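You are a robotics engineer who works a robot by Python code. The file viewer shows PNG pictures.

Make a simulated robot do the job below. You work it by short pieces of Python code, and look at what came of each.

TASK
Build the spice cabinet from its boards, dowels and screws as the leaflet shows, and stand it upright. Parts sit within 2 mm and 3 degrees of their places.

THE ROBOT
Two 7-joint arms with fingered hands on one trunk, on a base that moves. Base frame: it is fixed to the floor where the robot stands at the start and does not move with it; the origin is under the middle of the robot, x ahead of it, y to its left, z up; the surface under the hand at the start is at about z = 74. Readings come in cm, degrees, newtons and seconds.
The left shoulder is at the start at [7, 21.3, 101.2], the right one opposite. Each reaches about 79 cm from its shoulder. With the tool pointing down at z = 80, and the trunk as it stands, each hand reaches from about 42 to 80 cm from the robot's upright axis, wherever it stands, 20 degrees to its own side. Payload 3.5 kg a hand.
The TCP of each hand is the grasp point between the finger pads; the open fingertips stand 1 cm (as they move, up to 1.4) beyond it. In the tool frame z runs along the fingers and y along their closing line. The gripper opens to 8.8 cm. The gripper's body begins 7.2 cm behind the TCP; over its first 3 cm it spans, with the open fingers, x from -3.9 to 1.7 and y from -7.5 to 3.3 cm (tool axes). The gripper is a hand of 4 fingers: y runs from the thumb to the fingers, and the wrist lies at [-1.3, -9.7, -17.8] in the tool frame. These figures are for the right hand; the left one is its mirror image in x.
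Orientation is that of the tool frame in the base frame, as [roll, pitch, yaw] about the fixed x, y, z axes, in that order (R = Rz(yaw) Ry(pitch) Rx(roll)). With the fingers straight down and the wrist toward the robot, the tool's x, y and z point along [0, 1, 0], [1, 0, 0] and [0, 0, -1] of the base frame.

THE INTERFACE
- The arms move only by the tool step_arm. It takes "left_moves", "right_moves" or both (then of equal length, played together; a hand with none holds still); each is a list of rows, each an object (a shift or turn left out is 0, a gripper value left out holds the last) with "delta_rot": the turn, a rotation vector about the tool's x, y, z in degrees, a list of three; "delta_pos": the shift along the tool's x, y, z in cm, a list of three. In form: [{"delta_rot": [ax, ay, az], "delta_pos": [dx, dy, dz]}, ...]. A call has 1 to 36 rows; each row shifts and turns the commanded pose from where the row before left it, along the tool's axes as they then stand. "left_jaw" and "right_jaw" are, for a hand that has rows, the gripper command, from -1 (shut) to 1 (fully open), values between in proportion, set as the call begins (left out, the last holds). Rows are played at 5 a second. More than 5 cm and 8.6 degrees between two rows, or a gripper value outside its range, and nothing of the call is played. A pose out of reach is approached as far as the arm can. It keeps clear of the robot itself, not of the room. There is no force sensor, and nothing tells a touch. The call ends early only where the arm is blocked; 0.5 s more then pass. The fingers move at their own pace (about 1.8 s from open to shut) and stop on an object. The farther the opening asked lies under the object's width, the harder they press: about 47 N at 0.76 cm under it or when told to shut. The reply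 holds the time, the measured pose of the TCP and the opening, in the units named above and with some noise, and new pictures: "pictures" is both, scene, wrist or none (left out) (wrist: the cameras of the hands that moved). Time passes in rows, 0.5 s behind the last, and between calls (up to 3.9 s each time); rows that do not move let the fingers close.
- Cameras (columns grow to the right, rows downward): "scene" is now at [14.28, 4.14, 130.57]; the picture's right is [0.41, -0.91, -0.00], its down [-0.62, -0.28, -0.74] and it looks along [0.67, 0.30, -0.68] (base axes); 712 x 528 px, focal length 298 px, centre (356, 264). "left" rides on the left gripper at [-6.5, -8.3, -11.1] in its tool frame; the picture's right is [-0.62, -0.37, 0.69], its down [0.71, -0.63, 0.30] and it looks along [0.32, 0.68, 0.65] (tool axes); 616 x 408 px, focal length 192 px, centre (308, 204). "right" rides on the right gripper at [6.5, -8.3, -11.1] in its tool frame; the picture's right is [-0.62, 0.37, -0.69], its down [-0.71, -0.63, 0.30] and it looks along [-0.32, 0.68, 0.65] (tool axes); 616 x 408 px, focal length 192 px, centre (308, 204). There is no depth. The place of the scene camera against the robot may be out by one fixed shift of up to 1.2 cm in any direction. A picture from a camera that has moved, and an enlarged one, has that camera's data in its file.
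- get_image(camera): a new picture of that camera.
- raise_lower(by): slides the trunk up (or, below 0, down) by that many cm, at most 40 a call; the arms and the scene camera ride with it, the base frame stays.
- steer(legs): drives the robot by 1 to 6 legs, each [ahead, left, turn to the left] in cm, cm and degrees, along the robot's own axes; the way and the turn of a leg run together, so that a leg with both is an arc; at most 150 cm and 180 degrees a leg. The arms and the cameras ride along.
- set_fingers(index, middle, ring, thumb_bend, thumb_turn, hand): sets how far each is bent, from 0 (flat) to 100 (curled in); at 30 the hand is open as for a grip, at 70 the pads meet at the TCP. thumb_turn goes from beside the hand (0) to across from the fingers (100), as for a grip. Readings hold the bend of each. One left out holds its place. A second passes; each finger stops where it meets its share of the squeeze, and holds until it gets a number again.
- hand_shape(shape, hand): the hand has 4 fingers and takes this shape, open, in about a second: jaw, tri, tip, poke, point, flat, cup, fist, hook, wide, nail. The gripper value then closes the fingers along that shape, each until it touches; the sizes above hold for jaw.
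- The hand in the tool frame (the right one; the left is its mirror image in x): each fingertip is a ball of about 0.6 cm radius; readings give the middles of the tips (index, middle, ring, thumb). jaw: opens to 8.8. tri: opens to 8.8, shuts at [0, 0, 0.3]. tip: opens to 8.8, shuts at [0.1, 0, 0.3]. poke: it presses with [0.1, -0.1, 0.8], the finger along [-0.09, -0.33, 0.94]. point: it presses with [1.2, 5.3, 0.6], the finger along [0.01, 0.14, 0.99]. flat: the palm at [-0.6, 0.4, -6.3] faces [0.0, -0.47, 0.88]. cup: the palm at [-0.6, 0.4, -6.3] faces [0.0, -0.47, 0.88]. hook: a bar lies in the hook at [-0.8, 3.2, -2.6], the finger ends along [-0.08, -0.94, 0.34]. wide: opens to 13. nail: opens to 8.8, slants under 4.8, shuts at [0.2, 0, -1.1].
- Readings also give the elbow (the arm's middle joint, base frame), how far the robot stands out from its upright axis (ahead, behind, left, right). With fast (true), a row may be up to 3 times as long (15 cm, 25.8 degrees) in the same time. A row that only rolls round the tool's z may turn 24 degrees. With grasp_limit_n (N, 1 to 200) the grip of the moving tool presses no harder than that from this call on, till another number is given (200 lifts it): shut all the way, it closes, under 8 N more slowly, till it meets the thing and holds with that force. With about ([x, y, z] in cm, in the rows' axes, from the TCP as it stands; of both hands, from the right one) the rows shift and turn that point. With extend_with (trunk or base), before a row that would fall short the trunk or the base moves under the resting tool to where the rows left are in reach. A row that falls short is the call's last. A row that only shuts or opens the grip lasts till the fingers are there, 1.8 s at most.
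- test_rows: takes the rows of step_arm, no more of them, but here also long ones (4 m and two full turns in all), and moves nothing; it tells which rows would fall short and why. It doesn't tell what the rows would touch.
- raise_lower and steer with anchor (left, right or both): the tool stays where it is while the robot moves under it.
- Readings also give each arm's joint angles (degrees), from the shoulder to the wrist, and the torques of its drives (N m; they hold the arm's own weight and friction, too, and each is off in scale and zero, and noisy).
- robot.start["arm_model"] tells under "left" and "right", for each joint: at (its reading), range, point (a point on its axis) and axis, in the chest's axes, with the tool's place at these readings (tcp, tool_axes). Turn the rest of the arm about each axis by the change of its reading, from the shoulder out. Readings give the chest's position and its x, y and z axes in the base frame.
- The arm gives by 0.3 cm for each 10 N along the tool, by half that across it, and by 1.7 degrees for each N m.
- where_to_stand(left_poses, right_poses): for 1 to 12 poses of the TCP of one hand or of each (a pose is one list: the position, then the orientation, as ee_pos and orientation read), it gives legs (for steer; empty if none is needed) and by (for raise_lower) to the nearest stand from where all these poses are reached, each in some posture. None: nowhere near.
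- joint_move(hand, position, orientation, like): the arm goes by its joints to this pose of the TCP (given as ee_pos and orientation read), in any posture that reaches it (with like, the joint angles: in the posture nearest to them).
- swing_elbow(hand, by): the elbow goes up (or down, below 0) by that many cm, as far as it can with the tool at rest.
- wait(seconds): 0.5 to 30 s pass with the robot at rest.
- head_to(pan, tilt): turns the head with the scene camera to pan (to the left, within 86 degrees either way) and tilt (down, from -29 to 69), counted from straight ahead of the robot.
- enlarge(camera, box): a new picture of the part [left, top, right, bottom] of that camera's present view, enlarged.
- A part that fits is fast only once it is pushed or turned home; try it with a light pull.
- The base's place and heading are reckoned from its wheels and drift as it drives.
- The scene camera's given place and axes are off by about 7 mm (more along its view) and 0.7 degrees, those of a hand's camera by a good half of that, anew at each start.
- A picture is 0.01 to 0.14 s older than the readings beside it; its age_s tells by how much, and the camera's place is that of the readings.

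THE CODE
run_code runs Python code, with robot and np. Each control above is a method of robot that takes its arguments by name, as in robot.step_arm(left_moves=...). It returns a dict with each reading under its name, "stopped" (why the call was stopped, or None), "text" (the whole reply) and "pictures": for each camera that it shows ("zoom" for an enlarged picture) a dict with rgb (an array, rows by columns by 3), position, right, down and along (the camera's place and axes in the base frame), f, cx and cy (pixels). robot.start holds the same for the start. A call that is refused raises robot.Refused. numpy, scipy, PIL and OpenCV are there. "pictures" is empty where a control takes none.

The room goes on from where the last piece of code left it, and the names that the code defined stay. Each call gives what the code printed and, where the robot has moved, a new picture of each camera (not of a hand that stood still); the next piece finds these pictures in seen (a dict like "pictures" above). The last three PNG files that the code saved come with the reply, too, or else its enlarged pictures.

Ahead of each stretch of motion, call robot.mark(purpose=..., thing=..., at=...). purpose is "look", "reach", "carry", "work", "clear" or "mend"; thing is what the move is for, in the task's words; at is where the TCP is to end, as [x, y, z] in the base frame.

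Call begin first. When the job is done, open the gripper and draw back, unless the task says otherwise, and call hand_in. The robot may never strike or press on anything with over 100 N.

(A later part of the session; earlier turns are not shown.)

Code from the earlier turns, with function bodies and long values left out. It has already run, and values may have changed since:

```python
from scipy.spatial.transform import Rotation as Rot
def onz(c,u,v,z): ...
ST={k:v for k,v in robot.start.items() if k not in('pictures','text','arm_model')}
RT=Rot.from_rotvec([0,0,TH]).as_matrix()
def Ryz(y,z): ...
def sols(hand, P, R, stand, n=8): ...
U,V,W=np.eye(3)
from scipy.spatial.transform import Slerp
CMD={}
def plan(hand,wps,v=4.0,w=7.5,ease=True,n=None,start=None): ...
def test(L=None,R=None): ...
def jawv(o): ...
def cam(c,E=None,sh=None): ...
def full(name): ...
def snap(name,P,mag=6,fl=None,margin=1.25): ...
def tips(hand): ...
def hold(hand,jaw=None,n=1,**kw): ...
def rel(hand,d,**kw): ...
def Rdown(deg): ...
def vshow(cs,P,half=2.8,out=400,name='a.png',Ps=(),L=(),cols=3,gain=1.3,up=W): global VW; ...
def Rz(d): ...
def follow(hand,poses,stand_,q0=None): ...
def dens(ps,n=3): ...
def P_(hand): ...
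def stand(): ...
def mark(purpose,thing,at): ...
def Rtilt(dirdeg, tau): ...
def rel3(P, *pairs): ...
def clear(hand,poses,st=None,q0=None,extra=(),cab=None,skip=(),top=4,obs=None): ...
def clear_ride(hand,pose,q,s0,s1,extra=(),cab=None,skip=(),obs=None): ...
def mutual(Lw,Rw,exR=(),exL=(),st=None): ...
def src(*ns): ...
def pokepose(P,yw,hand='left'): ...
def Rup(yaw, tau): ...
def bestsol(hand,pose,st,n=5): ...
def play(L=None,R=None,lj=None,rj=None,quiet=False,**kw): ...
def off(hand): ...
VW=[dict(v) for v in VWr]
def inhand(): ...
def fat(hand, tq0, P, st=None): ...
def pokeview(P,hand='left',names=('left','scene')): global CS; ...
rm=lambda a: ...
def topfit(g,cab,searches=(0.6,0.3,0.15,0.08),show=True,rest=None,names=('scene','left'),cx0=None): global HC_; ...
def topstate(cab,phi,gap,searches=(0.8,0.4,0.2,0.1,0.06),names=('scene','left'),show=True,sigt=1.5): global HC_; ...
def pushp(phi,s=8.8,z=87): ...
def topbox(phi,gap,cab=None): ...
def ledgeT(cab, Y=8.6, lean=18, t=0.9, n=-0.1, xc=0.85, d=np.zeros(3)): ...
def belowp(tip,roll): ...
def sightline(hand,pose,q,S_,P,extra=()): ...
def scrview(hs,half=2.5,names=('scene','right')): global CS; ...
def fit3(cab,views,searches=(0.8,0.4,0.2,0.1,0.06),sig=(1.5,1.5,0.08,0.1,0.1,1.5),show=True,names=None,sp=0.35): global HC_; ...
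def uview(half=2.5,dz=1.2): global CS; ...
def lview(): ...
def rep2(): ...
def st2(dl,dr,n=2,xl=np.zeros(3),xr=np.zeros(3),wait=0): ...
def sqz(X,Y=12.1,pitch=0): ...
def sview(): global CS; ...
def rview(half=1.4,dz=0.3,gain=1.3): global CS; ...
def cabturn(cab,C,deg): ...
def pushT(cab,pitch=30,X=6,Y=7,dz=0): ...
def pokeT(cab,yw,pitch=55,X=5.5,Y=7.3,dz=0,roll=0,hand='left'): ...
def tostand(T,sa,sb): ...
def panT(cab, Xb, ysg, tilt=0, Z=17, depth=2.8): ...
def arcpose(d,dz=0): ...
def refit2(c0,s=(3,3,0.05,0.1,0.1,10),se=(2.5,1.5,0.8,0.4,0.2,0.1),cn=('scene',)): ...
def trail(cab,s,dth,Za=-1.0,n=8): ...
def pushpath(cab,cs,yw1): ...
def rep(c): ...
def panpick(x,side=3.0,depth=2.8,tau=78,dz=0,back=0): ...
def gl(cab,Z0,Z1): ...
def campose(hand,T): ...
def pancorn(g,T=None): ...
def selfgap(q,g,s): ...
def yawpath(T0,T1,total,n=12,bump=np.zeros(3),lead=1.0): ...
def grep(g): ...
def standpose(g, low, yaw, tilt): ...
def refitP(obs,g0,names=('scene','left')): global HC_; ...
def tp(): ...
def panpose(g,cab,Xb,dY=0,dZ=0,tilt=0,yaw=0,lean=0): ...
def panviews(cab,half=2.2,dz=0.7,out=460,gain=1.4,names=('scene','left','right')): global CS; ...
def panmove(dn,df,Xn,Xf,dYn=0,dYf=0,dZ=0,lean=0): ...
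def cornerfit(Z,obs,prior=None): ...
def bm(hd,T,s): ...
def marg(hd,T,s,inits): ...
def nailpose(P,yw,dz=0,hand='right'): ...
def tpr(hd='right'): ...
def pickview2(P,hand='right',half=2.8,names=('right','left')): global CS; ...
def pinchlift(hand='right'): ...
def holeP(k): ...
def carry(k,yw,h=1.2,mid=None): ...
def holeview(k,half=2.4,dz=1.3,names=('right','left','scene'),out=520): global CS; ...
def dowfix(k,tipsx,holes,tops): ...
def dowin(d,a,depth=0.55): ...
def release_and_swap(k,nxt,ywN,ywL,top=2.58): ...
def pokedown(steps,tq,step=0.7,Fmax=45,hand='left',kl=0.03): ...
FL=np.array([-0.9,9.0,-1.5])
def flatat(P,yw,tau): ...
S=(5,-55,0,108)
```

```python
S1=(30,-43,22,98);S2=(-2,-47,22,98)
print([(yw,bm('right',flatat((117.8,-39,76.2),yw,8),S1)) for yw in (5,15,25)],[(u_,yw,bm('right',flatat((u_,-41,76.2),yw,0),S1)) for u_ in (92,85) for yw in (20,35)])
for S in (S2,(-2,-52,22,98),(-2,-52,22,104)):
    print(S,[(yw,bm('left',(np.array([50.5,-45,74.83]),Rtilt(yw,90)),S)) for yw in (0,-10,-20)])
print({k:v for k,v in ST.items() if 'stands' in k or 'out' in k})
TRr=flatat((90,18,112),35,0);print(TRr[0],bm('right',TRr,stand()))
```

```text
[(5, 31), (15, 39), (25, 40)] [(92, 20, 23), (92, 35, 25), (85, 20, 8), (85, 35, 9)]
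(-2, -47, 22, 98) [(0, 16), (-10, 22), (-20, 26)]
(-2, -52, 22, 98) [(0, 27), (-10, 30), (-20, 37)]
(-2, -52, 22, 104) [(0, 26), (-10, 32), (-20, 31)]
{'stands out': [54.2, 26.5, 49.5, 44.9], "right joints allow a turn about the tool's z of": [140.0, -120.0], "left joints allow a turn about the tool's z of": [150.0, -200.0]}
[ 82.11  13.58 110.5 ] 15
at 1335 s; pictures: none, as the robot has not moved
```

```python
mark('clear','dowel',TRr[0])
hold('right',jawv(2.2),n=2,quiet=True);tpr('right')
p,R=CMD['right'];TRr=(np.array([84,10,111.]),Rdown(35))
Rr=plan('right',[(p+W*4.0,R),(p*0.6+TRr[0]*0.4+W*3.5,Rdown(80)),TRr],v=4,w=7.5)
TL=pokepose(holeP('dT')+np.array([0.0,0.3,2.58+0.9]),-78);TLc=(TL[0]-off('left'),TL[1]);L=plan('left',[(TLc[0]+W*2.5,TLc[1]),TLc],v=3,w=7)
L=[CMD['left']]*4+L;mutual(L,Rr);clear('right',Rr[2:]);clear('left',L)
n=max(len(L),len(Rr));Lp=L+[L[-1]]*(n-len(L));Rp=Rr+[Rr[-1]]*(n-len(Rr));print(len(L),len(Rr))
t=np.array(ST['right_fingertips'])
if test(Lp,Rp) and t[0,1]-t[3,1]>2.8:
    mark('reach','dowel',TLc[0])
    play(L=Lp,R=Rp);pokeview(holeP('dT')+W*2.6)
```

```text
1336.2 2.18 [[0.22, 1.65, -0.98], [-0.74, -0.29, -4.02], [-2.17, -0.6, -4.73], [0.27, -1.76, -1.12]] [71.0, 93.0, 95.0, 50.0, 100.0]
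mutual (11.6, 'hand', 'hand', 1)
right ikerr 0.0 [(6.2, 'top', 'tcp', 0), (10.8, 'rail', 'tcp', 0), (11.9, 'back', 'tcp', 0), (14.0, 'shelf', 'hand', 1)] q [147, 64, 60, 101, 74, -11, -62]
left ikerr 0.0 [(3.8, 'top', 'tcp', 12), (6.5, 'rail', 'hand', 12), (7.0, 'back', 'hand', 12), (12.7, 'shelf', 'hand', 4)] q [116, 38, 73, 115, 20, -37, -85]
13 13
test: every row is in reach
left at [ 59.01  32.31 104.88] dev [ 0.73 -0.54 -0.55] rot [0.4 0.5 0.4] open 0.0 q [115, 37, 75, 114, 22, -35, -85]
right at [ 84.09   9.64 110.07] dev [ 0.09 -0.36 -0.93] rot [ 0.   0.5 -0.5] open 2.17 q [154, 63, 48, 104, 68, -13, -59]
tip [[ 58.76  32.29 104.69]]
at 1340 s; pictures: scene, right, left, a.png
```

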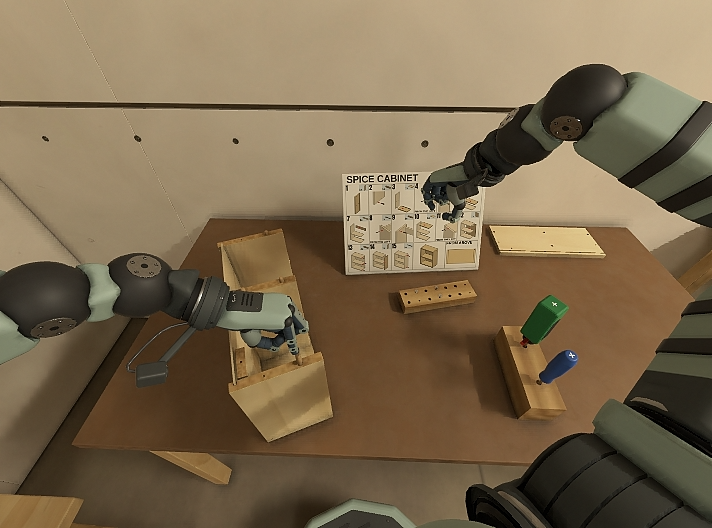

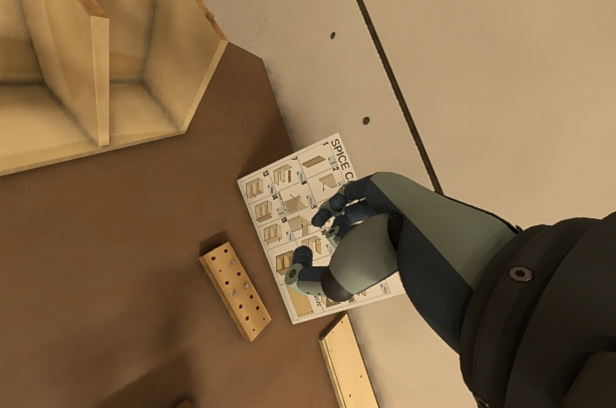

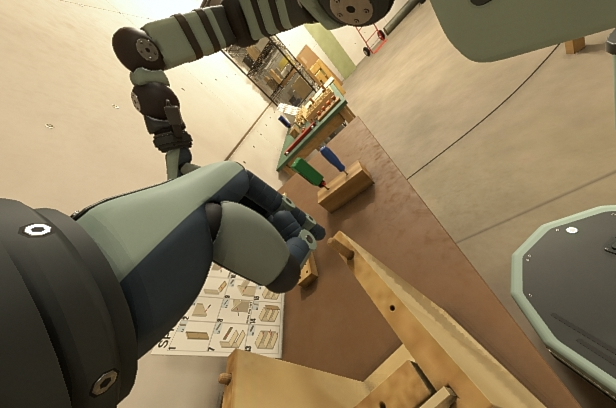

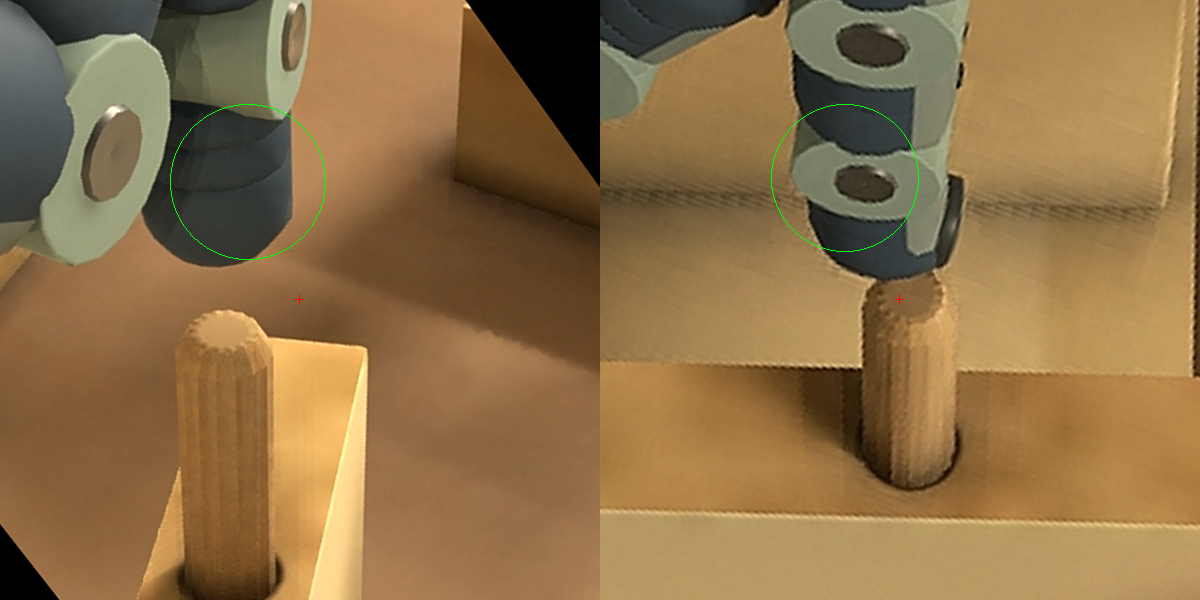

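```python
d=rel3(holeP('dT')+W*3.3,((219,195),(224,331)),((878,213),(912,293)))
mark('work','dowel',P_('left')[0]+d*[1,1,0]-W*2.4)
rel('left',d*[1,1,0]+W*(d[2]+0.6+0.3),n=1,quiet=True);tq=np.array(ST['left_joint torques']);print(tips('left')[0])
pokedown(6,tq,0.93,Fmax=40);holeview('dT',half=1.6,dz=0.6,names=('left','scene'),out=600)
```

```text
rel [ 0.15 -0.22 -1.54] res [-0.04 -0.03 -0.01  0.05]
[ 59.02  32.07 104.06]
  cmd z 103.87 tip [ 59.01  32.15 103.43] F [-0.1 -0.1  6.1] [-0.23, -0.09, 0.19]
  cmd z 102.94 tip [ 58.95  31.89 103.02] F [-0.4  0.4 15.8] [-0.19, 0.03, 0.06]
  cmd z 102.01 tip [ 58.92  32.06 102.54] F [ 0.4 -1.2 24.2] [-0.16, -0.11, 0.17]
  cmd z 101.08 tip [ 58.82  31.92 101.92] F [-0.8  1.4 35.1] [-0.22, -0.06, 0.27]
  cmd z 100.15 tip [ 59.1   32.01 101.56] F [-0.6  0.9 42.6] [-0.19, 0.1, 0.24]
at 1344 s; pictures: scene, left, a.png
```

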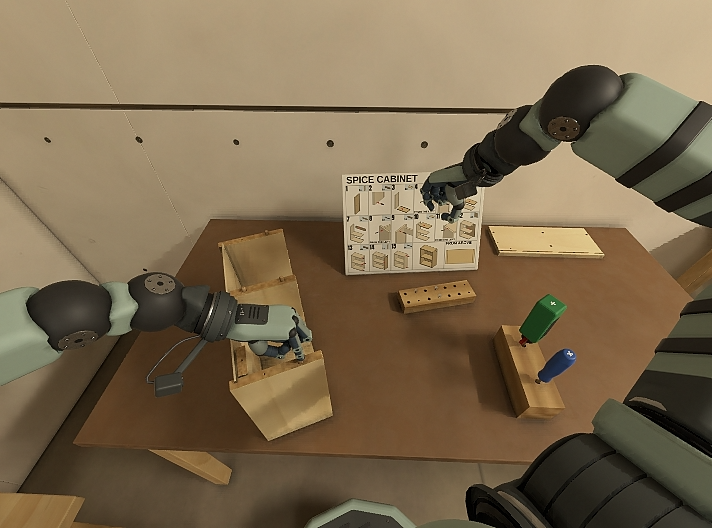

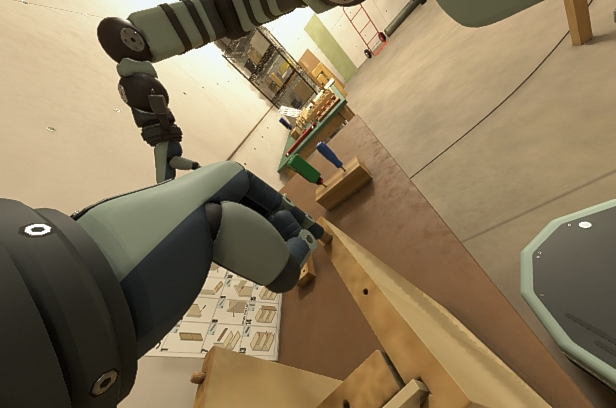

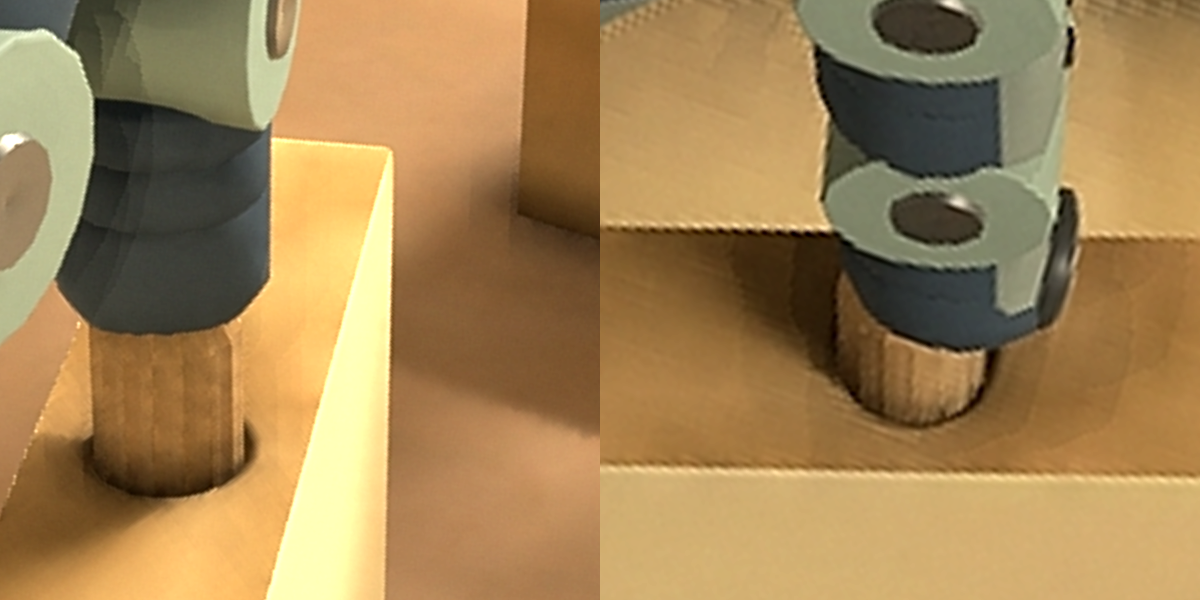

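```python
pokedown(1,tq,0.55,Fmax=50);holeview('dT',half=1.6,dz=0.6,names=('left','scene'),out=600)
```

```text
STOPPED stopped in row 1 (left hand): the arm was blocked; the commanded pose is now the measured one
left at [ 59.69  32.18 101.32] dev [ 1.3  -0.5   1.72] rot [-0.8 -0.8 -0. ] open 0.0 q [111, 37, 71, 115, 18, -32, -90]
time_s: 1344.9
left_ee_pos: [45.44, 52.11, 101.32]
left_orientation: [159.7, 4.5, 30.6]
left_opening: 0.0
left_shape: poke
left_bend: [70.0, 93.0, 95.0, 100.0, 100.0]
left_fingertips: [[-0.07, 0.32, 0.29], [0.81, -0.28, -3.93], [2.11, -0.62, -4.48], [-0.49, -0.32, -3.4]]
left_joint angles: [111.2, 36.8, 70.9, 114.8, 17.9, -32.0, -90.3]
left_joint torques: [12.75, -1.13, 6.15, -0.75, -1.03, -0.16, 0.16]
left_elbow: [13.12, 76.93, 122.58]
right_ee_pos: [76.29, 39.1, 110.06]
right_orientation: [-179.5, -0.3, 144.1]
right_opening: 2.17
right_shape: nail
right_bend: [71.0, 93.0, 95.0, 50.0, 100.0]

Traceback (most recent call last):
  File "code29", line 5, in rel
    p,R=CMD[hand];return mv(hand,[p+np.array(d,float)],**kw)
                         ~~^^^^^^^^^^^^^^^^^^^^^^^^^^^^^^^^^
  File "code12", line 72, in mv
    return play(**{k:ps,('lj' if hand=='left' else 'rj'):jaw},**kw)
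  File "code328", line 5, in play
    r=_play(L,R,lj,rj,quiet,**kw)
  File "code12", line 52, in play
    print('STOPPED',r['stopped']);status(d);print(r['text'][:600]);sync(*d);raise RuntimeError('stopped')
                                                                            ^^^^^^^^^^^^^^^^^^^^^^^^^^^^^
RuntimeError: stopped
at 1345 s; pictures: scene, right, left
```

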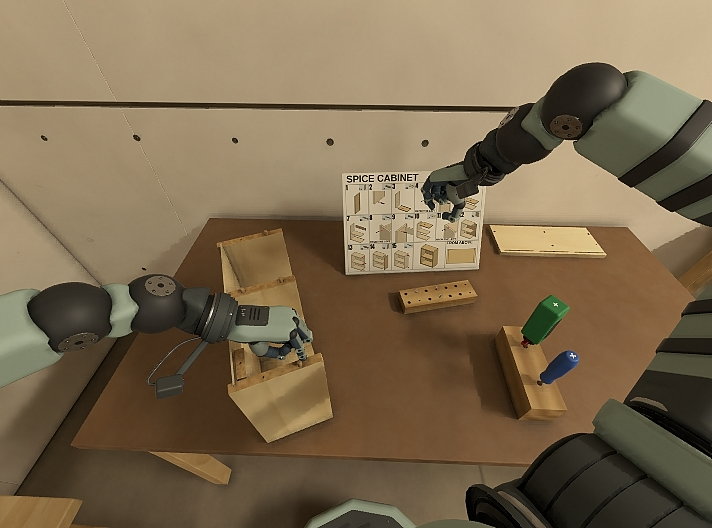

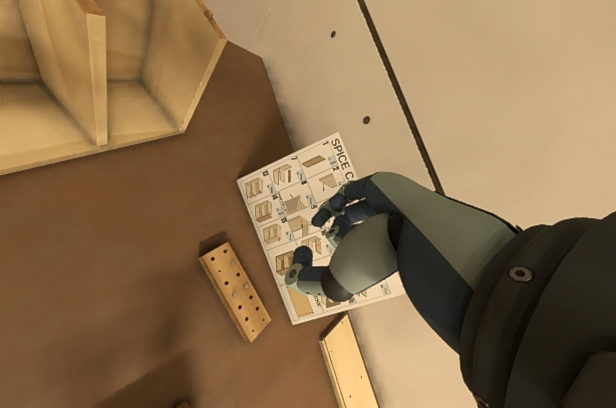

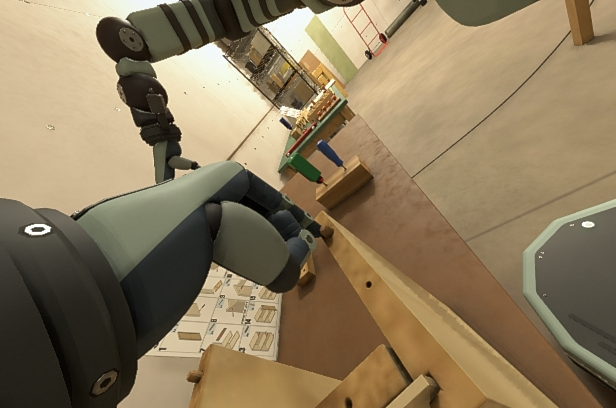

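```python
holeview('dT',half=1.6,dz=0.6,names=('left','scene'),out=600);print(tips('left')[0],CMD['left'][0],P_('left')[0],fat('left',tq,tips('left')[0]))
for v in VW: 
    dd=holeP('dT')-v['p'];print(np.degrees(np.arcsin(-dd[2]/np.linalg.norm(dd))),np.linalg.norm(dd))
```

```text
[ 59.68  31.77 101.17] [ 59.69  32.18 101.32] [ 59.69  32.18 101.32] (array([ 2.16, -1.96, -1.93]), array([-0.29, -0.08, -0.21, -0.56, -0.14, -0.24, -0.02]))
33.379697480465595 15.452043590522477
62.79227353159321 48.561943612589445
at 1345 s; pictures: a.png
```

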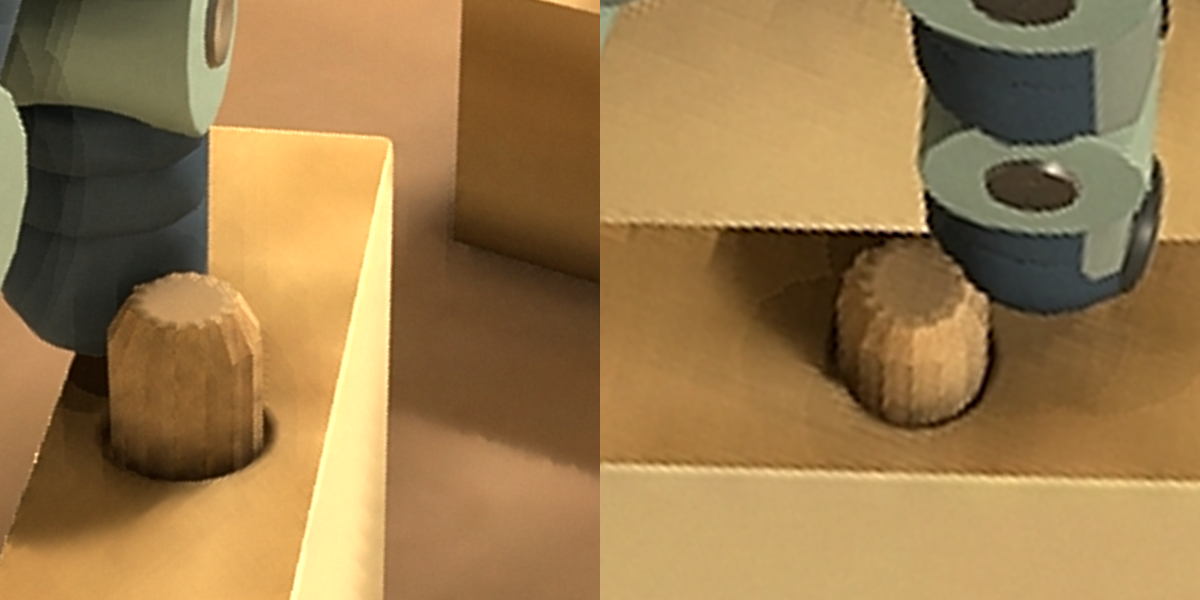

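```python
p,R=CMD['left']
TL=pokepose(np.r_[75.02,38.65,100.67+1.04+0.75],-52);TLc=(TL[0]-np.array([0.63,-0.36,-0.65]),TL[1])
L=plan('left',[(p+W*3.0+np.array([0.3,-0.1,0]),R),(TLc[0]+W*2.2,TLc[1]),TLc],v=3.2,w=7);print(len(L));mutual(L,[CMD['right']]);clear('left',L[1:])
mark('reach','dowel',TL[0]);play(L=L);pokeview(holeP('d1')+W*1.3)
```

```text
9
mutual (22.9, 'hand', 'cam', 2)
left ikerr 0.0 [(2.2, 'shelf', 'tcp', 7), (3.1, 'top', 'tcp', 0), (5.8, 'back', 'hand', 7), (6.6, 'rail', 'hand', 0)] q [112, 27, 68, 87, 17, -30, -79]
left at [ 74.12  39.42 104.29] dev [-0.27  0.05  0.38] rot [-0.2 -0.3 -0.1] open 0.0 q [111, 30, 70, 90, 20, -29, -80]
tip [[ 73.97  39.31 104.07]]
at 1347 s; pictures: scene, left, a.png
```

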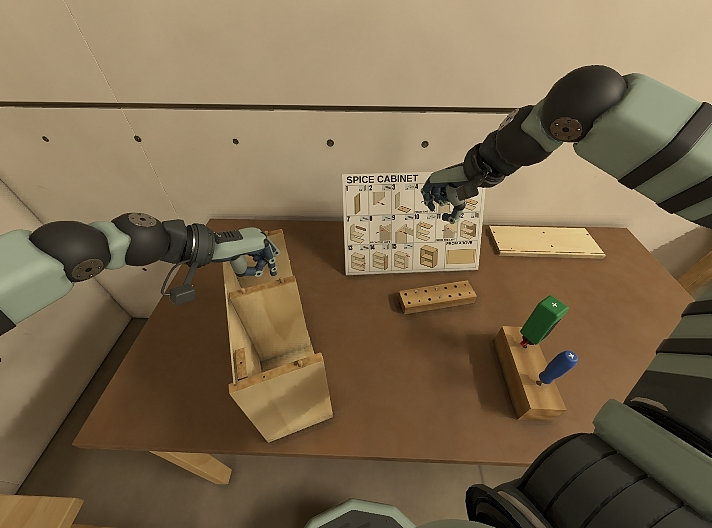

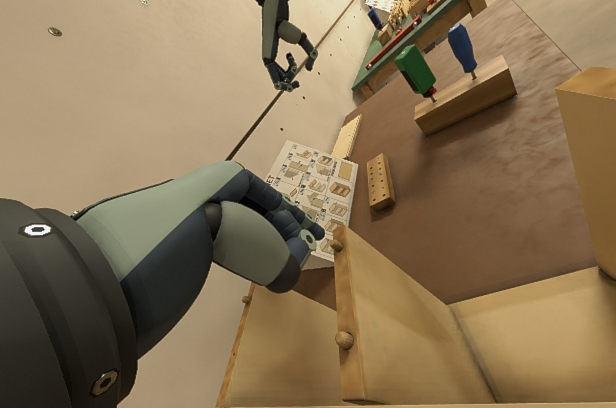

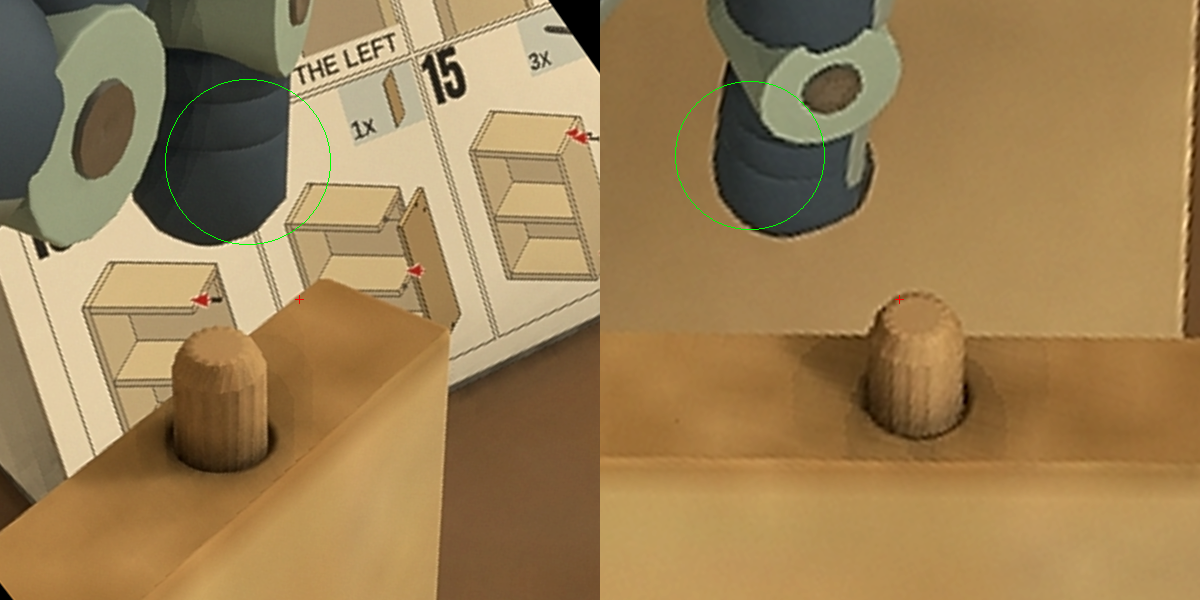

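```python
d=rel3(holeP('d1')+W*2.3,((211,168),(220,347)),((787,168),(917,313)))
mark('work','dowel',P_('left')[0]+d*[1,1,0]-W*2.0)
rel('left',d*[1,1,0]+W*(d[2]+0.6+0.3),n=2,quiet=True);tq=np.array(ST['left_joint torques']);print(tips('left')[0])
pokeview(holeP('d1')+W*1.3)
```

```text
rel [ 1.09 -0.67 -2.61] res [-0.05 -0.07 -0.01  0.08]
[ 75.2   38.5  102.42]
tip [[ 75.2   38.5  102.42]]
at 1348 s; pictures: scene, left, a.png
```

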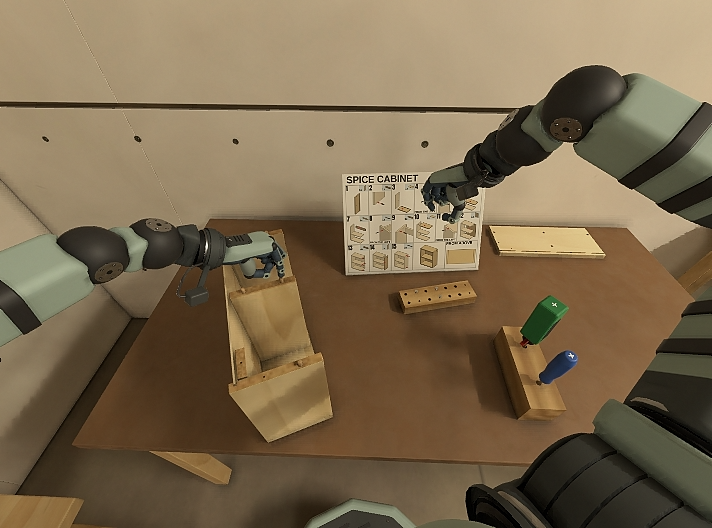

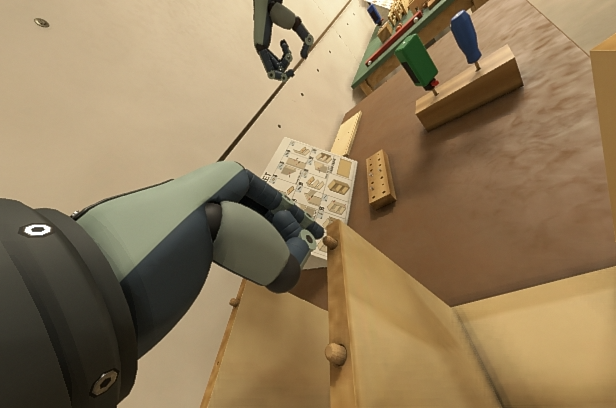

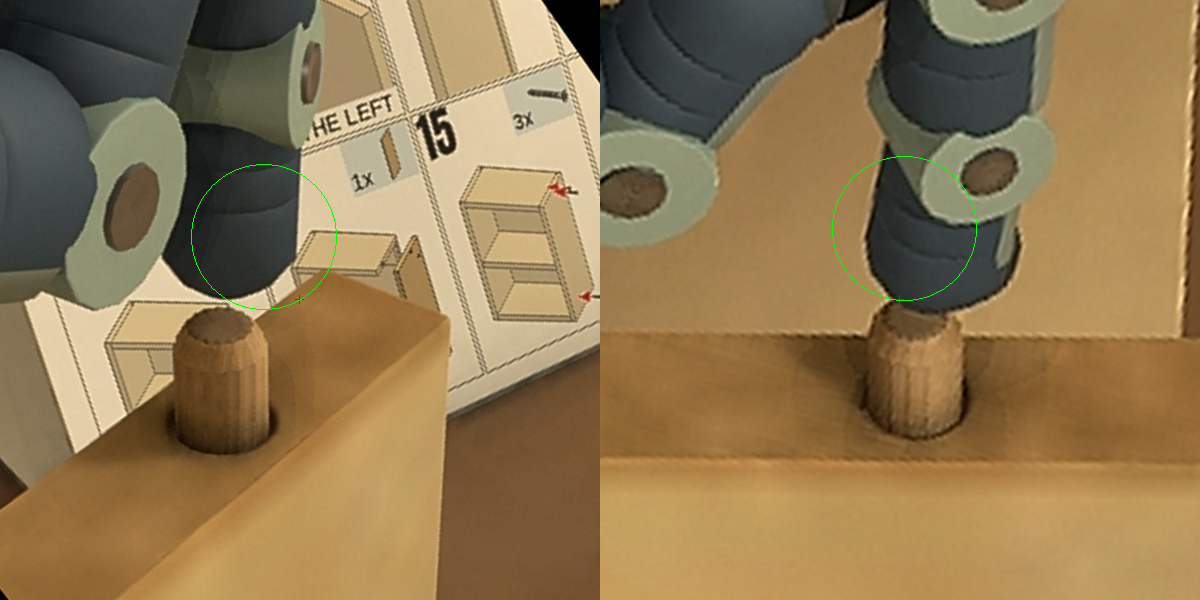

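```python
d=rel3(holeP('d1')+W*1.5,((230,228),(221,326)),((938,240),(916,317)))
rel('left',d*[1,1,0]*1.15-W*0.7,n=1,quiet=True);print(fat('left',tq,tips('left')[0])[0],tips('left')[0])
pokedown(5,tq,0.9,Fmax=36)
F=fat('left',tq,tips('left')[0])[0][2]
pokedown(1,tq,min(0.9,(47.5-F)/11.5),Fmax=50);holeview('d1',half=1.6,dz=0.6,names=('left','scene'),out=600)
```

```text
rel [-0.12  0.15 -0.87] res [ 0.01  0.01  0.   -0.01]
[-1.18  0.95  4.29] [ 74.94  38.58 101.79]
  cmd z 100.60 tip [ 75.06  38.6  101.66] F [-1.   0.3 17.1] [-0.19, 0.14, 0.32]
  cmd z 99.70 tip [ 75.05  38.49 101.72] F [-0.7  1.4 29.6] [-0.24, 0.05, 0.17]
  cmd z 98.80 tip [ 75.06  38.53 101.56] F [-0.4  0.6 40.8] [-0.22, -0.05, 0.3]
  cmd z 98.21 tip [ 75.04  38.6  101.49] F [-0.5  1.3 48. ] [-0.22, -0.1, 0.22]
at 1351 s; pictures: scene, right, left, a.png
```

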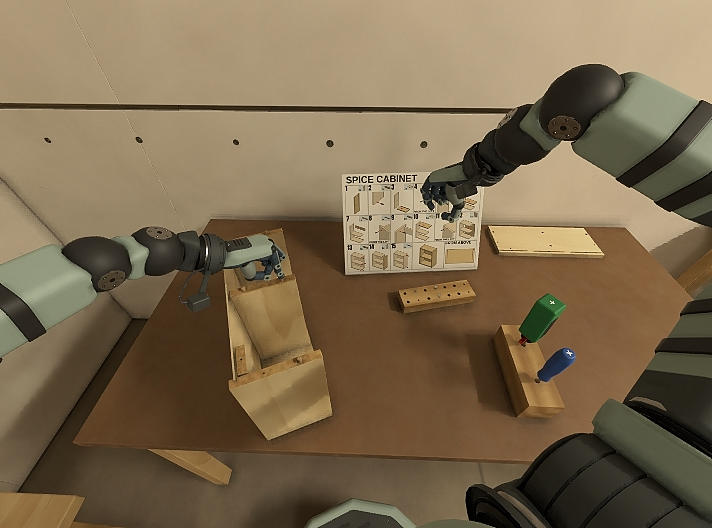

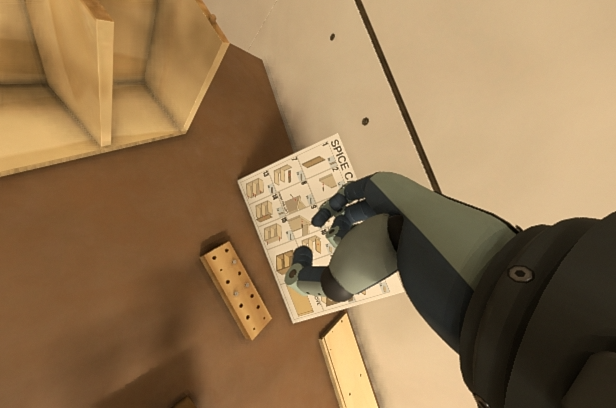

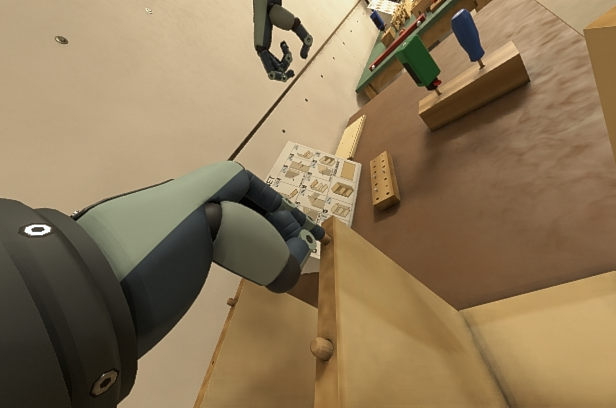

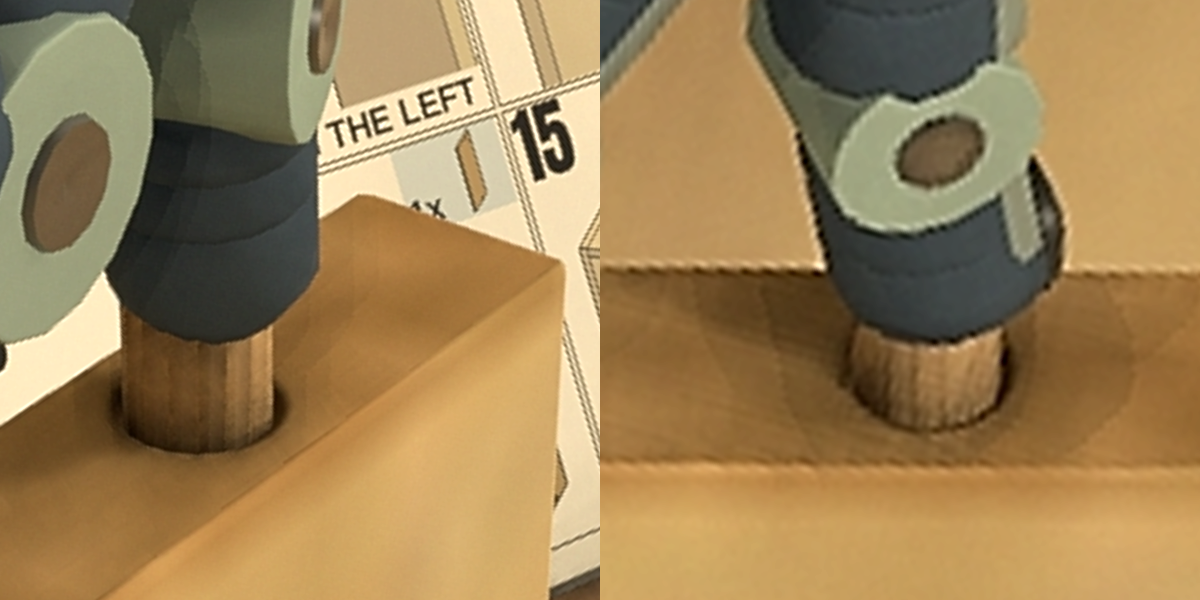

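```python
S1=(30,-45,22,98);S2=(-2,-52,22,98)
TP=(np.array([50.5,-46,74.83]),Rtilt(-5,90))
print(sols('left',*TP,S2,n=10))
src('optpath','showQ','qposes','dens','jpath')
for yb in (0,10,20):
  for ta in (150,165,180):
    C=np.array([-2,-52,0])+Rz(22)@np.array([44,0,92]);RL=Rtilt(yb,ta);RR=Rup(yb,ta-180)
    print(yb,ta,C.round(),bestsol('left',(C-RL[:,2]*3.6,RL),S2),bestsol('right',(C-RR[:,2]*3.6,RR),S2))
```

```text
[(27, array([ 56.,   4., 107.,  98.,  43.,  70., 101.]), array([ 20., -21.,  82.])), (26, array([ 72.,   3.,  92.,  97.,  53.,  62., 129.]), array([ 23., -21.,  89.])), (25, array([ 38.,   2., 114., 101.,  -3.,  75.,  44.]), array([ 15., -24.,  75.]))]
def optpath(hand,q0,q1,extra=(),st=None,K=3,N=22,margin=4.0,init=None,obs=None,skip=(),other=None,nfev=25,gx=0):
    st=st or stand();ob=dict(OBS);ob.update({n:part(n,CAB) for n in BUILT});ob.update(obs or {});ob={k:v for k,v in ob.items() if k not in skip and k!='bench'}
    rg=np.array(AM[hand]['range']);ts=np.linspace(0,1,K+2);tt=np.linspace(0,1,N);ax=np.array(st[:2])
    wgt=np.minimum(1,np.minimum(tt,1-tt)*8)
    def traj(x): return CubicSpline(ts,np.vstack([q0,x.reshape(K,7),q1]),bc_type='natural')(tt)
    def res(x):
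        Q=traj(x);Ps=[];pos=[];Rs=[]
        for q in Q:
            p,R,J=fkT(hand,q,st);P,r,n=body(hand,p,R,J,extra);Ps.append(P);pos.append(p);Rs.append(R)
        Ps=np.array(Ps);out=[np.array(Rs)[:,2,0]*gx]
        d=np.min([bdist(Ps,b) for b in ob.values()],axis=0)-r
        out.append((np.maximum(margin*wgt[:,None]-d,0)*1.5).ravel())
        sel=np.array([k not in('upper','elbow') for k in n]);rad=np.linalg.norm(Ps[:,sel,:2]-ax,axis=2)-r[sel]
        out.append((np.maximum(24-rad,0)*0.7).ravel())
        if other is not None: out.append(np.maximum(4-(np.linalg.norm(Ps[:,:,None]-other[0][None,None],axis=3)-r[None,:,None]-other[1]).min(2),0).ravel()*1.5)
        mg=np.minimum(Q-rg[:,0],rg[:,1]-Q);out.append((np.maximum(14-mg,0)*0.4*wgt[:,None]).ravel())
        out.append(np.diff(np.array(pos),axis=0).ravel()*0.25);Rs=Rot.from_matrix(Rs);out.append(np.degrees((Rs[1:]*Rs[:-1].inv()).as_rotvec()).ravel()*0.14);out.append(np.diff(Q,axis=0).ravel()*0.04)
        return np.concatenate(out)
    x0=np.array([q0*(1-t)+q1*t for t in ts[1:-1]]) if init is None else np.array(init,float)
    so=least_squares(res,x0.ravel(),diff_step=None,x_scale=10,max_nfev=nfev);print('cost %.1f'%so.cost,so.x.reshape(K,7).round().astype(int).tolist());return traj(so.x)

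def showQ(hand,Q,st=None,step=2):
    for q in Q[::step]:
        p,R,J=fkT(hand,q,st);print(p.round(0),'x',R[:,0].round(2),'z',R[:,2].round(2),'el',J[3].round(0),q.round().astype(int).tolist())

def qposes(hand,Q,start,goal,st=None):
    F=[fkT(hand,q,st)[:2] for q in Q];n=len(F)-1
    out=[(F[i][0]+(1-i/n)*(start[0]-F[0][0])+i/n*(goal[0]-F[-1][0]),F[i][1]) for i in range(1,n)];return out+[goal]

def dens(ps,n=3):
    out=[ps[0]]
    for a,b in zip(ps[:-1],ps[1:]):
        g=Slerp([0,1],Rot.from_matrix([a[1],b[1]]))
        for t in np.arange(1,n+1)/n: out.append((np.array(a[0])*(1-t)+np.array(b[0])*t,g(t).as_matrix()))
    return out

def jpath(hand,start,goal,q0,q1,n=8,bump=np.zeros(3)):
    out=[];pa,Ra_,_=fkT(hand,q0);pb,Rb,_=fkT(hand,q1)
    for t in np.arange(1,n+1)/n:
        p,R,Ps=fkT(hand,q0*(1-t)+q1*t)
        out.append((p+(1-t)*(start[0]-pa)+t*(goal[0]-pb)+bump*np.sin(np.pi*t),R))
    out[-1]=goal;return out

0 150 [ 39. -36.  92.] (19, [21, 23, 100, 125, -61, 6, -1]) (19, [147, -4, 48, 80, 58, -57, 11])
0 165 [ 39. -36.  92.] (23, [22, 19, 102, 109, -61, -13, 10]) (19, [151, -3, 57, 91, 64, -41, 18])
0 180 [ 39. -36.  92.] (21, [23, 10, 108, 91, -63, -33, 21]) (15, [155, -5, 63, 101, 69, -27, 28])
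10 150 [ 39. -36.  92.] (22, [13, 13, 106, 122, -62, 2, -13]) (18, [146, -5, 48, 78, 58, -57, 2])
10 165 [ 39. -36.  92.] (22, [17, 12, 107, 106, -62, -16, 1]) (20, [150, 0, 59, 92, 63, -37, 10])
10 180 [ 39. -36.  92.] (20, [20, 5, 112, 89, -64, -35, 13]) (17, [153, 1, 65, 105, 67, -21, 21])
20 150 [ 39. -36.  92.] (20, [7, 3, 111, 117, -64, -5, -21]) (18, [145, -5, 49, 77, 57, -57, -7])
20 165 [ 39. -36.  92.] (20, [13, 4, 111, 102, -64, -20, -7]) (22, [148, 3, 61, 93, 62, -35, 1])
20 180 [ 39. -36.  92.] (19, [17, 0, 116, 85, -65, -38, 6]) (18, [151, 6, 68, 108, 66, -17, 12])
at 1351 s; pictures: none, as the robot has not moved
```

```python
s=stand();Q=Rz(s[2]);o=np.array([s[0],s[1],s[3]])
def rf(p,R,s=None):
    s=s or stand();Q=Rz(s[2]);return (np.array([s[0],s[1],s[3]])+Q@np.array(p,float),Q@R)
Rtr=Rz(-20)@Ryz([0,1,0],[np.cos(np.radians(25)),0,-np.sin(np.radians(25))])
TLt=rf((50,20,-3),Rtr);print(TLt[0],sols('left',*TLt,s))
p,R=CMD['left']
L=plan('left',[(p+W*5.5,R),(p+W*12.5+np.array([-3,4,0]),Slerp([0,1],Rot.from_matrix([R,TLt[1]]))(0.25).as_matrix()),TLt],v=4,w=8);print(len(L));q=clear('left',L[2:]);mutual(L,[CMD['right']])
TPm=tostand(TP,S2,s);PRE=(TPm[0]-TPm[1][:,2]*6,TPm[1])
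C=rf((44,0,-6),np.eye(3))[0];RL=Rtilt(s[2]-12,165);TH=(C-RL[:,2]*3.6,RL)
seq=[L[2],L[len(L)//2],TLt,PRE,TPm,(TPm[0]+W*6,TPm[1]),TH]
test(L=seq)
print(follow('left',dens([L[-1],PRE,TPm,(TPm[0]+W*6,TPm[1]),TH],6),s,q0=q))
```

```text
[ 61.43  59.67 111.24] [(3, array([157.,   7.,  34., 141.,  67.,  32., 121.]), array([ 33.,  50., 141.])), (3, array([100.,  53.,  72., 141., -57., 112., -58.]), array([ 30.,  71., 117.]))]
21
left ikerr 0.0 [(4.6, 'shelf', 'tcp', 0), (7.3, 'back', 'hand', 0), (11.4, 'rail', 'cam', 0), (12.2, 'bot', 'hand', 0)] q [157, 7, 34, 142, 68, 31, 122]
mutual (25.7, 'hand', 'hand', 1)
test: left hand would fall short: row 3, 4, 7 (row 3: joint 4, 5 at its end (1 is at the shoulder); short by 4.0 cm and 20.0 degrees; another posture of the arm reaches the last pose; with extend_with the robot looks for a place from which the rows are in reach)
(np.float64(-9.9), array([157.,   7.,  34., 142.,  68.,  32., 122.]), array([101., -21.,  23., 113.,   3., 114., 159.]), array([ 34.,  50., 140.]), array([ 52.,  43., 117.]))
at 1351 s; pictures: scene
```

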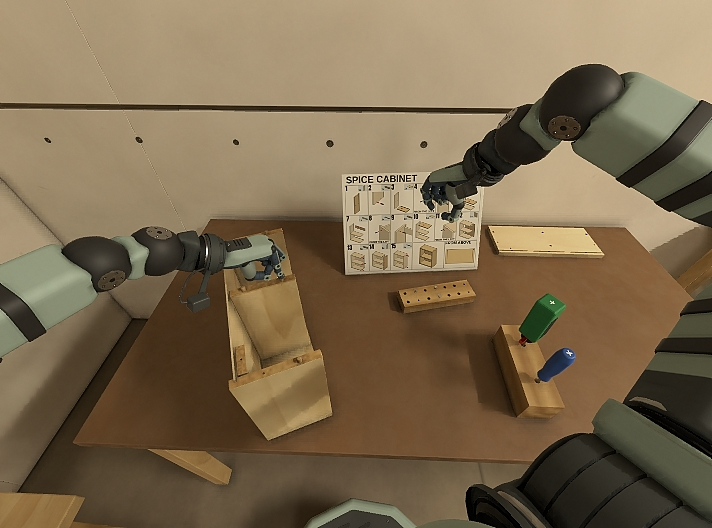

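```python
p,R=CMD['left'];TLt=rf((44,28,-2),Rz(-s[2])@R);print(TLt[0])
L=plan('left',[(p+W*6,R),(p+W*11+np.array([-4,4,0]),R),TLt],v=4,w=8);print(len(L));q=clear('left',L[2:])
mark('clear','dowel',TLt[0])
if test(L=L):
    play(L=L)
    ks=['dB','d2','d1','dT'];Ps=[holeP(k)+W*0.5 for k in ks]
    CS=[snap('scene',np.array([P+a*1.6 for a in (U,-U,V,-V,W,-W)]),margin=1.1) for P in Ps];vshow(CS,Ps,half=1.4,out=400,cols=4,gain=1.4)
    for v,P in zip(VW,Ps): dd=P-v['p'];print(np.degrees(np.arcsin(-dd[2]/np.linalg.norm(dd))))
    clear_ride('left',CMD['left'],np.array(ST['left_joint angles']),stand(),S1[:3]+(stand()[3],));clear_ride('right',CMD['right'],np.array(ST['right_joint angles']),stand(),S1[:3]+(stand()[3],))
    for hd in ('left','right'): clear(hd,[tostand(CMD[hd],stand(),S1)],st=S1)
```

```text
Traceback (most recent call last):
  File "code756", line 1, in <module>
    p,R=CMD['left'];TLt=rf((44,28,-2),Rz(-s[2])@R);print(TLt[0])
                        ~~^^^^^^^^^^^^^^^^^^^^^^^^
  File "code755", line 3, in rf
    s=s or stand();Q=Rz(s[2]);return (np.array([s[0],s[1],s[3]])+Q@np.array(p,float),Q@R)
           ~~~~~^^
  File "code63", line 9, in stand
    x,y,hd=ST['robot x, y, heading'];p=tb([x,y,0])+OFF;return p[0],p[1],hd-np.degrees(TH),ST['chest position'][2]
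                                                                           ~~~~~~~~~~^^^^
ValueError: setting an array element with a sequence. The requested array has an inhomogeneous shape after 2 dimensions. The detected shape was (2, 3) + inhomogeneous part.
at 1351 s; pictures: none, as the robot has not moved
```

```python
TH=np.radians(ST['robot x, y, heading'][2]-s[2]);print(np.degrees(TH),np.degrees(np.arctan2(RT[1,0],RT[0,0])),stand())
import dis,types
def gl_of(f):
    out=set()
    def rec(c):
        for i in dis.get_instructions(c):
            if i.opname=='LOAD_GLOBAL': out.add(i.argval)
        for k in c.co_consts:
            if isinstance(k,types.CodeType): rec(k)
    rec(f.__code__);return out
mine={'S','C','Q','o','T1','L','F','FL','TP','PRE','W2','RL','RR','S1','S2','TL','TH','Rtr','TLt','TPm','TRr','rf','seq','tgt','Tp','Pd','Pt','Pb','Pm','Rc','pc','ks','row','s','q','m','d','a','t','c','n','v','T'}
for k,f in list(globals().items()):
    if isinstance(f,types.FunctionType):
        x=gl_of(f)&mine
        if x: print(k,x,end='; ')
```

```text
19.585413579120416 19.585413579120416 (np.float64(24.784201114034232), np.float64(20.206296673351655), np.float64(25.314586420879582), 114.24)
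stand {'TH'}; idx {'C', 'RR'}; topview {'Pm'}; flatat {'FL'};
at 1351 s; pictures: none, as the robot has not moved
```

```python
p,R=CMD['left'];TLt=rf((44,28,-2),Rz(-s[2])@R);print(TLt[0])
L=plan('left',[(p+W*6,R),(p+W*11+np.array([-4,4,0]),R),TLt],v=4,w=8);print(len(L));q=clear('left',L[2:])
mark('clear','dowel',TLt[0])
if test(L=L):
    play(L=L)
    ks=['dB','d2','d1','dT'];Ps=[holeP(k)+W*0.5 for k in ks]
    CS=[snap('scene',np.array([P+a*1.6 for a in (U,-U,V,-V,W,-W)]),margin=1.1) for P in Ps];vshow(CS,Ps,half=1.4,out=400,cols=4,gain=1.4)
    for v,P in zip(VW,Ps): dd=P-v['p'];print(np.degrees(np.arcsin(-dd[2]/np.linalg.norm(dd))))
    clear_ride('left',CMD['left'],np.array(ST['left_joint angles']),stand(),S1[:3]+(stand()[3],));clear_ride('right',CMD['right'],np.array(ST['right_joint angles']),stand(),S1[:3]+(stand()[3],))
    for hd in ('left','right'): clear(hd,[tostand(CMD[hd],stand(),S1)],st=S1)
```

```text
[ 52.59  64.33 112.24]
13
left ikerr 0.0 [(5.2, 'shelf', 'tcp', 0), (7.7, 'back', 'hand', 0), (11.9, 'rail', 'tcp', 3), (12.9, 'bot', 'hand', 0)] q [141, 67, 56, 90, 57, -64, -116]
test: every row is in reach
left at [ 52.18  64.38 112.35] dev [-0.41  0.05  0.11] rot [-0.3 -0.4  0. ] open 0.0 q [147, 69, 50, 92, 54, -65, -114]
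37.914425570819645
46.49969935102855
46.974174510445145
62.26340274941335
left ride [(10.2, 'back', 'tcp', 5), (10.6, 'rail', 'tcp', 5), (10.6, 'top', 'tcp', 6), (17.9, 'shelf', 'hand', 4)]
right ride [(14.9, 'leaf', 'hand', 5), (15.5, 'drv', 'tcp', 4), (23.6, 'blue', 'upper', 2), (27.8, 'shelf', 'hand', 0)]
left ikerr 0.0 [(9.7, 'blue', 'tcp', 0), (12.2, 'drv', 'hand', 0), (14.7, 'top', 'wrist', 0), (15.6, 'block', 'tcp', 0)] q [144, 67, 52, 90, 54, -65, -114]
right ikerr 0.0 [(19.6, 'table', 'tcp', 0), (23.7, 'green', 'elbow', 0), (29.4, 'B', 'hand', 0), (38.6, 'drv', 'cam', 0)] q [152, 63, 53, 102, 70, -12, -60]
at 1355 s; pictures: scene, right, left, a.png
```

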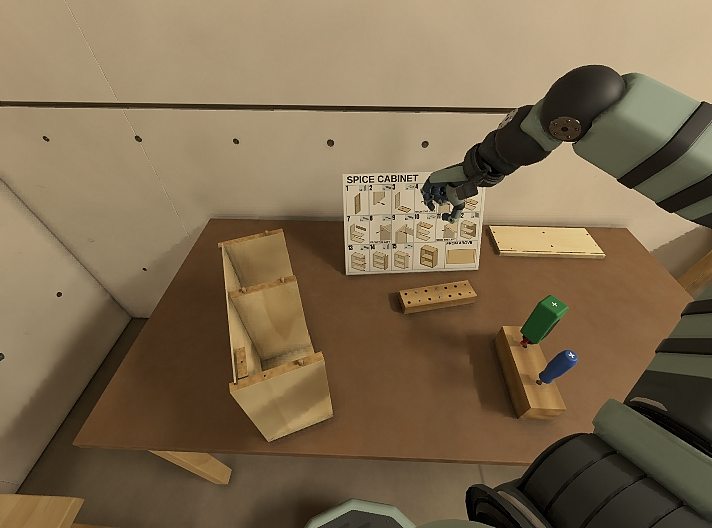

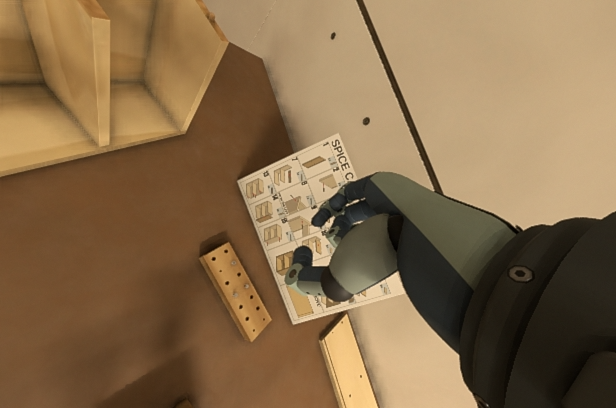

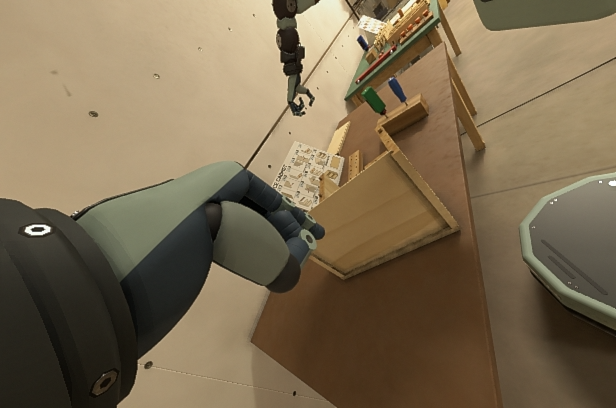

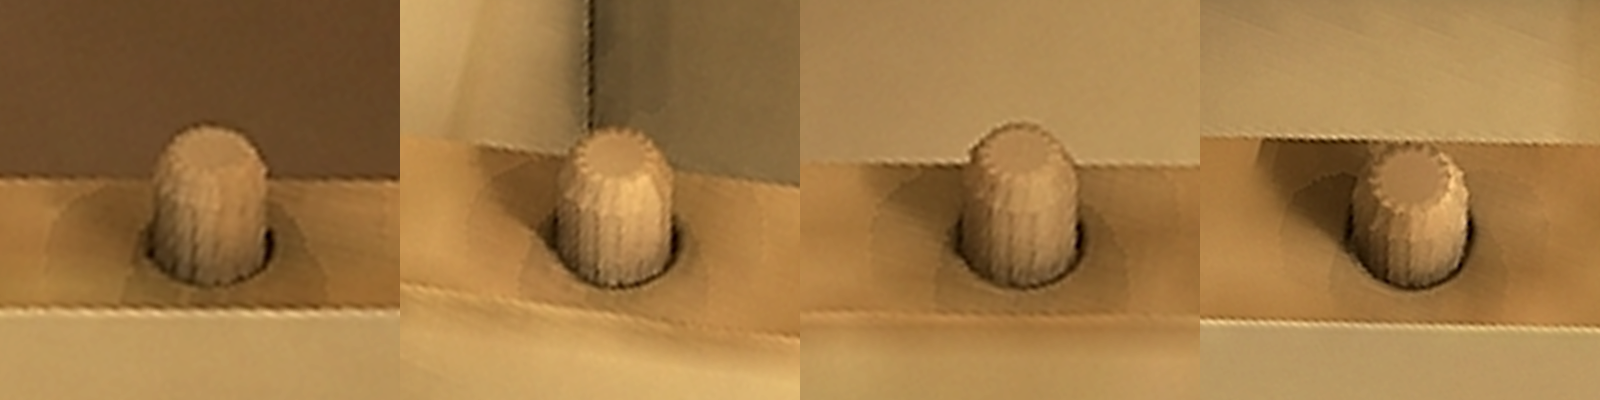

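```python
c=full('left');print(onz(cam(c),478,149,0),onz(cam(c),485,147,0));c2=snap('left',np.array([[50,-80,0],[65,-50,0],[50,-80,74],[65,-40,74.]]));
from PIL import Image
Image.fromarray(c2['rgb']).save('a.png')
```

```text
[ 60.97 -66.24   0.  ] [ 57.29 -65.83  -0.  ]
at 1355 s; pictures: a.png
```

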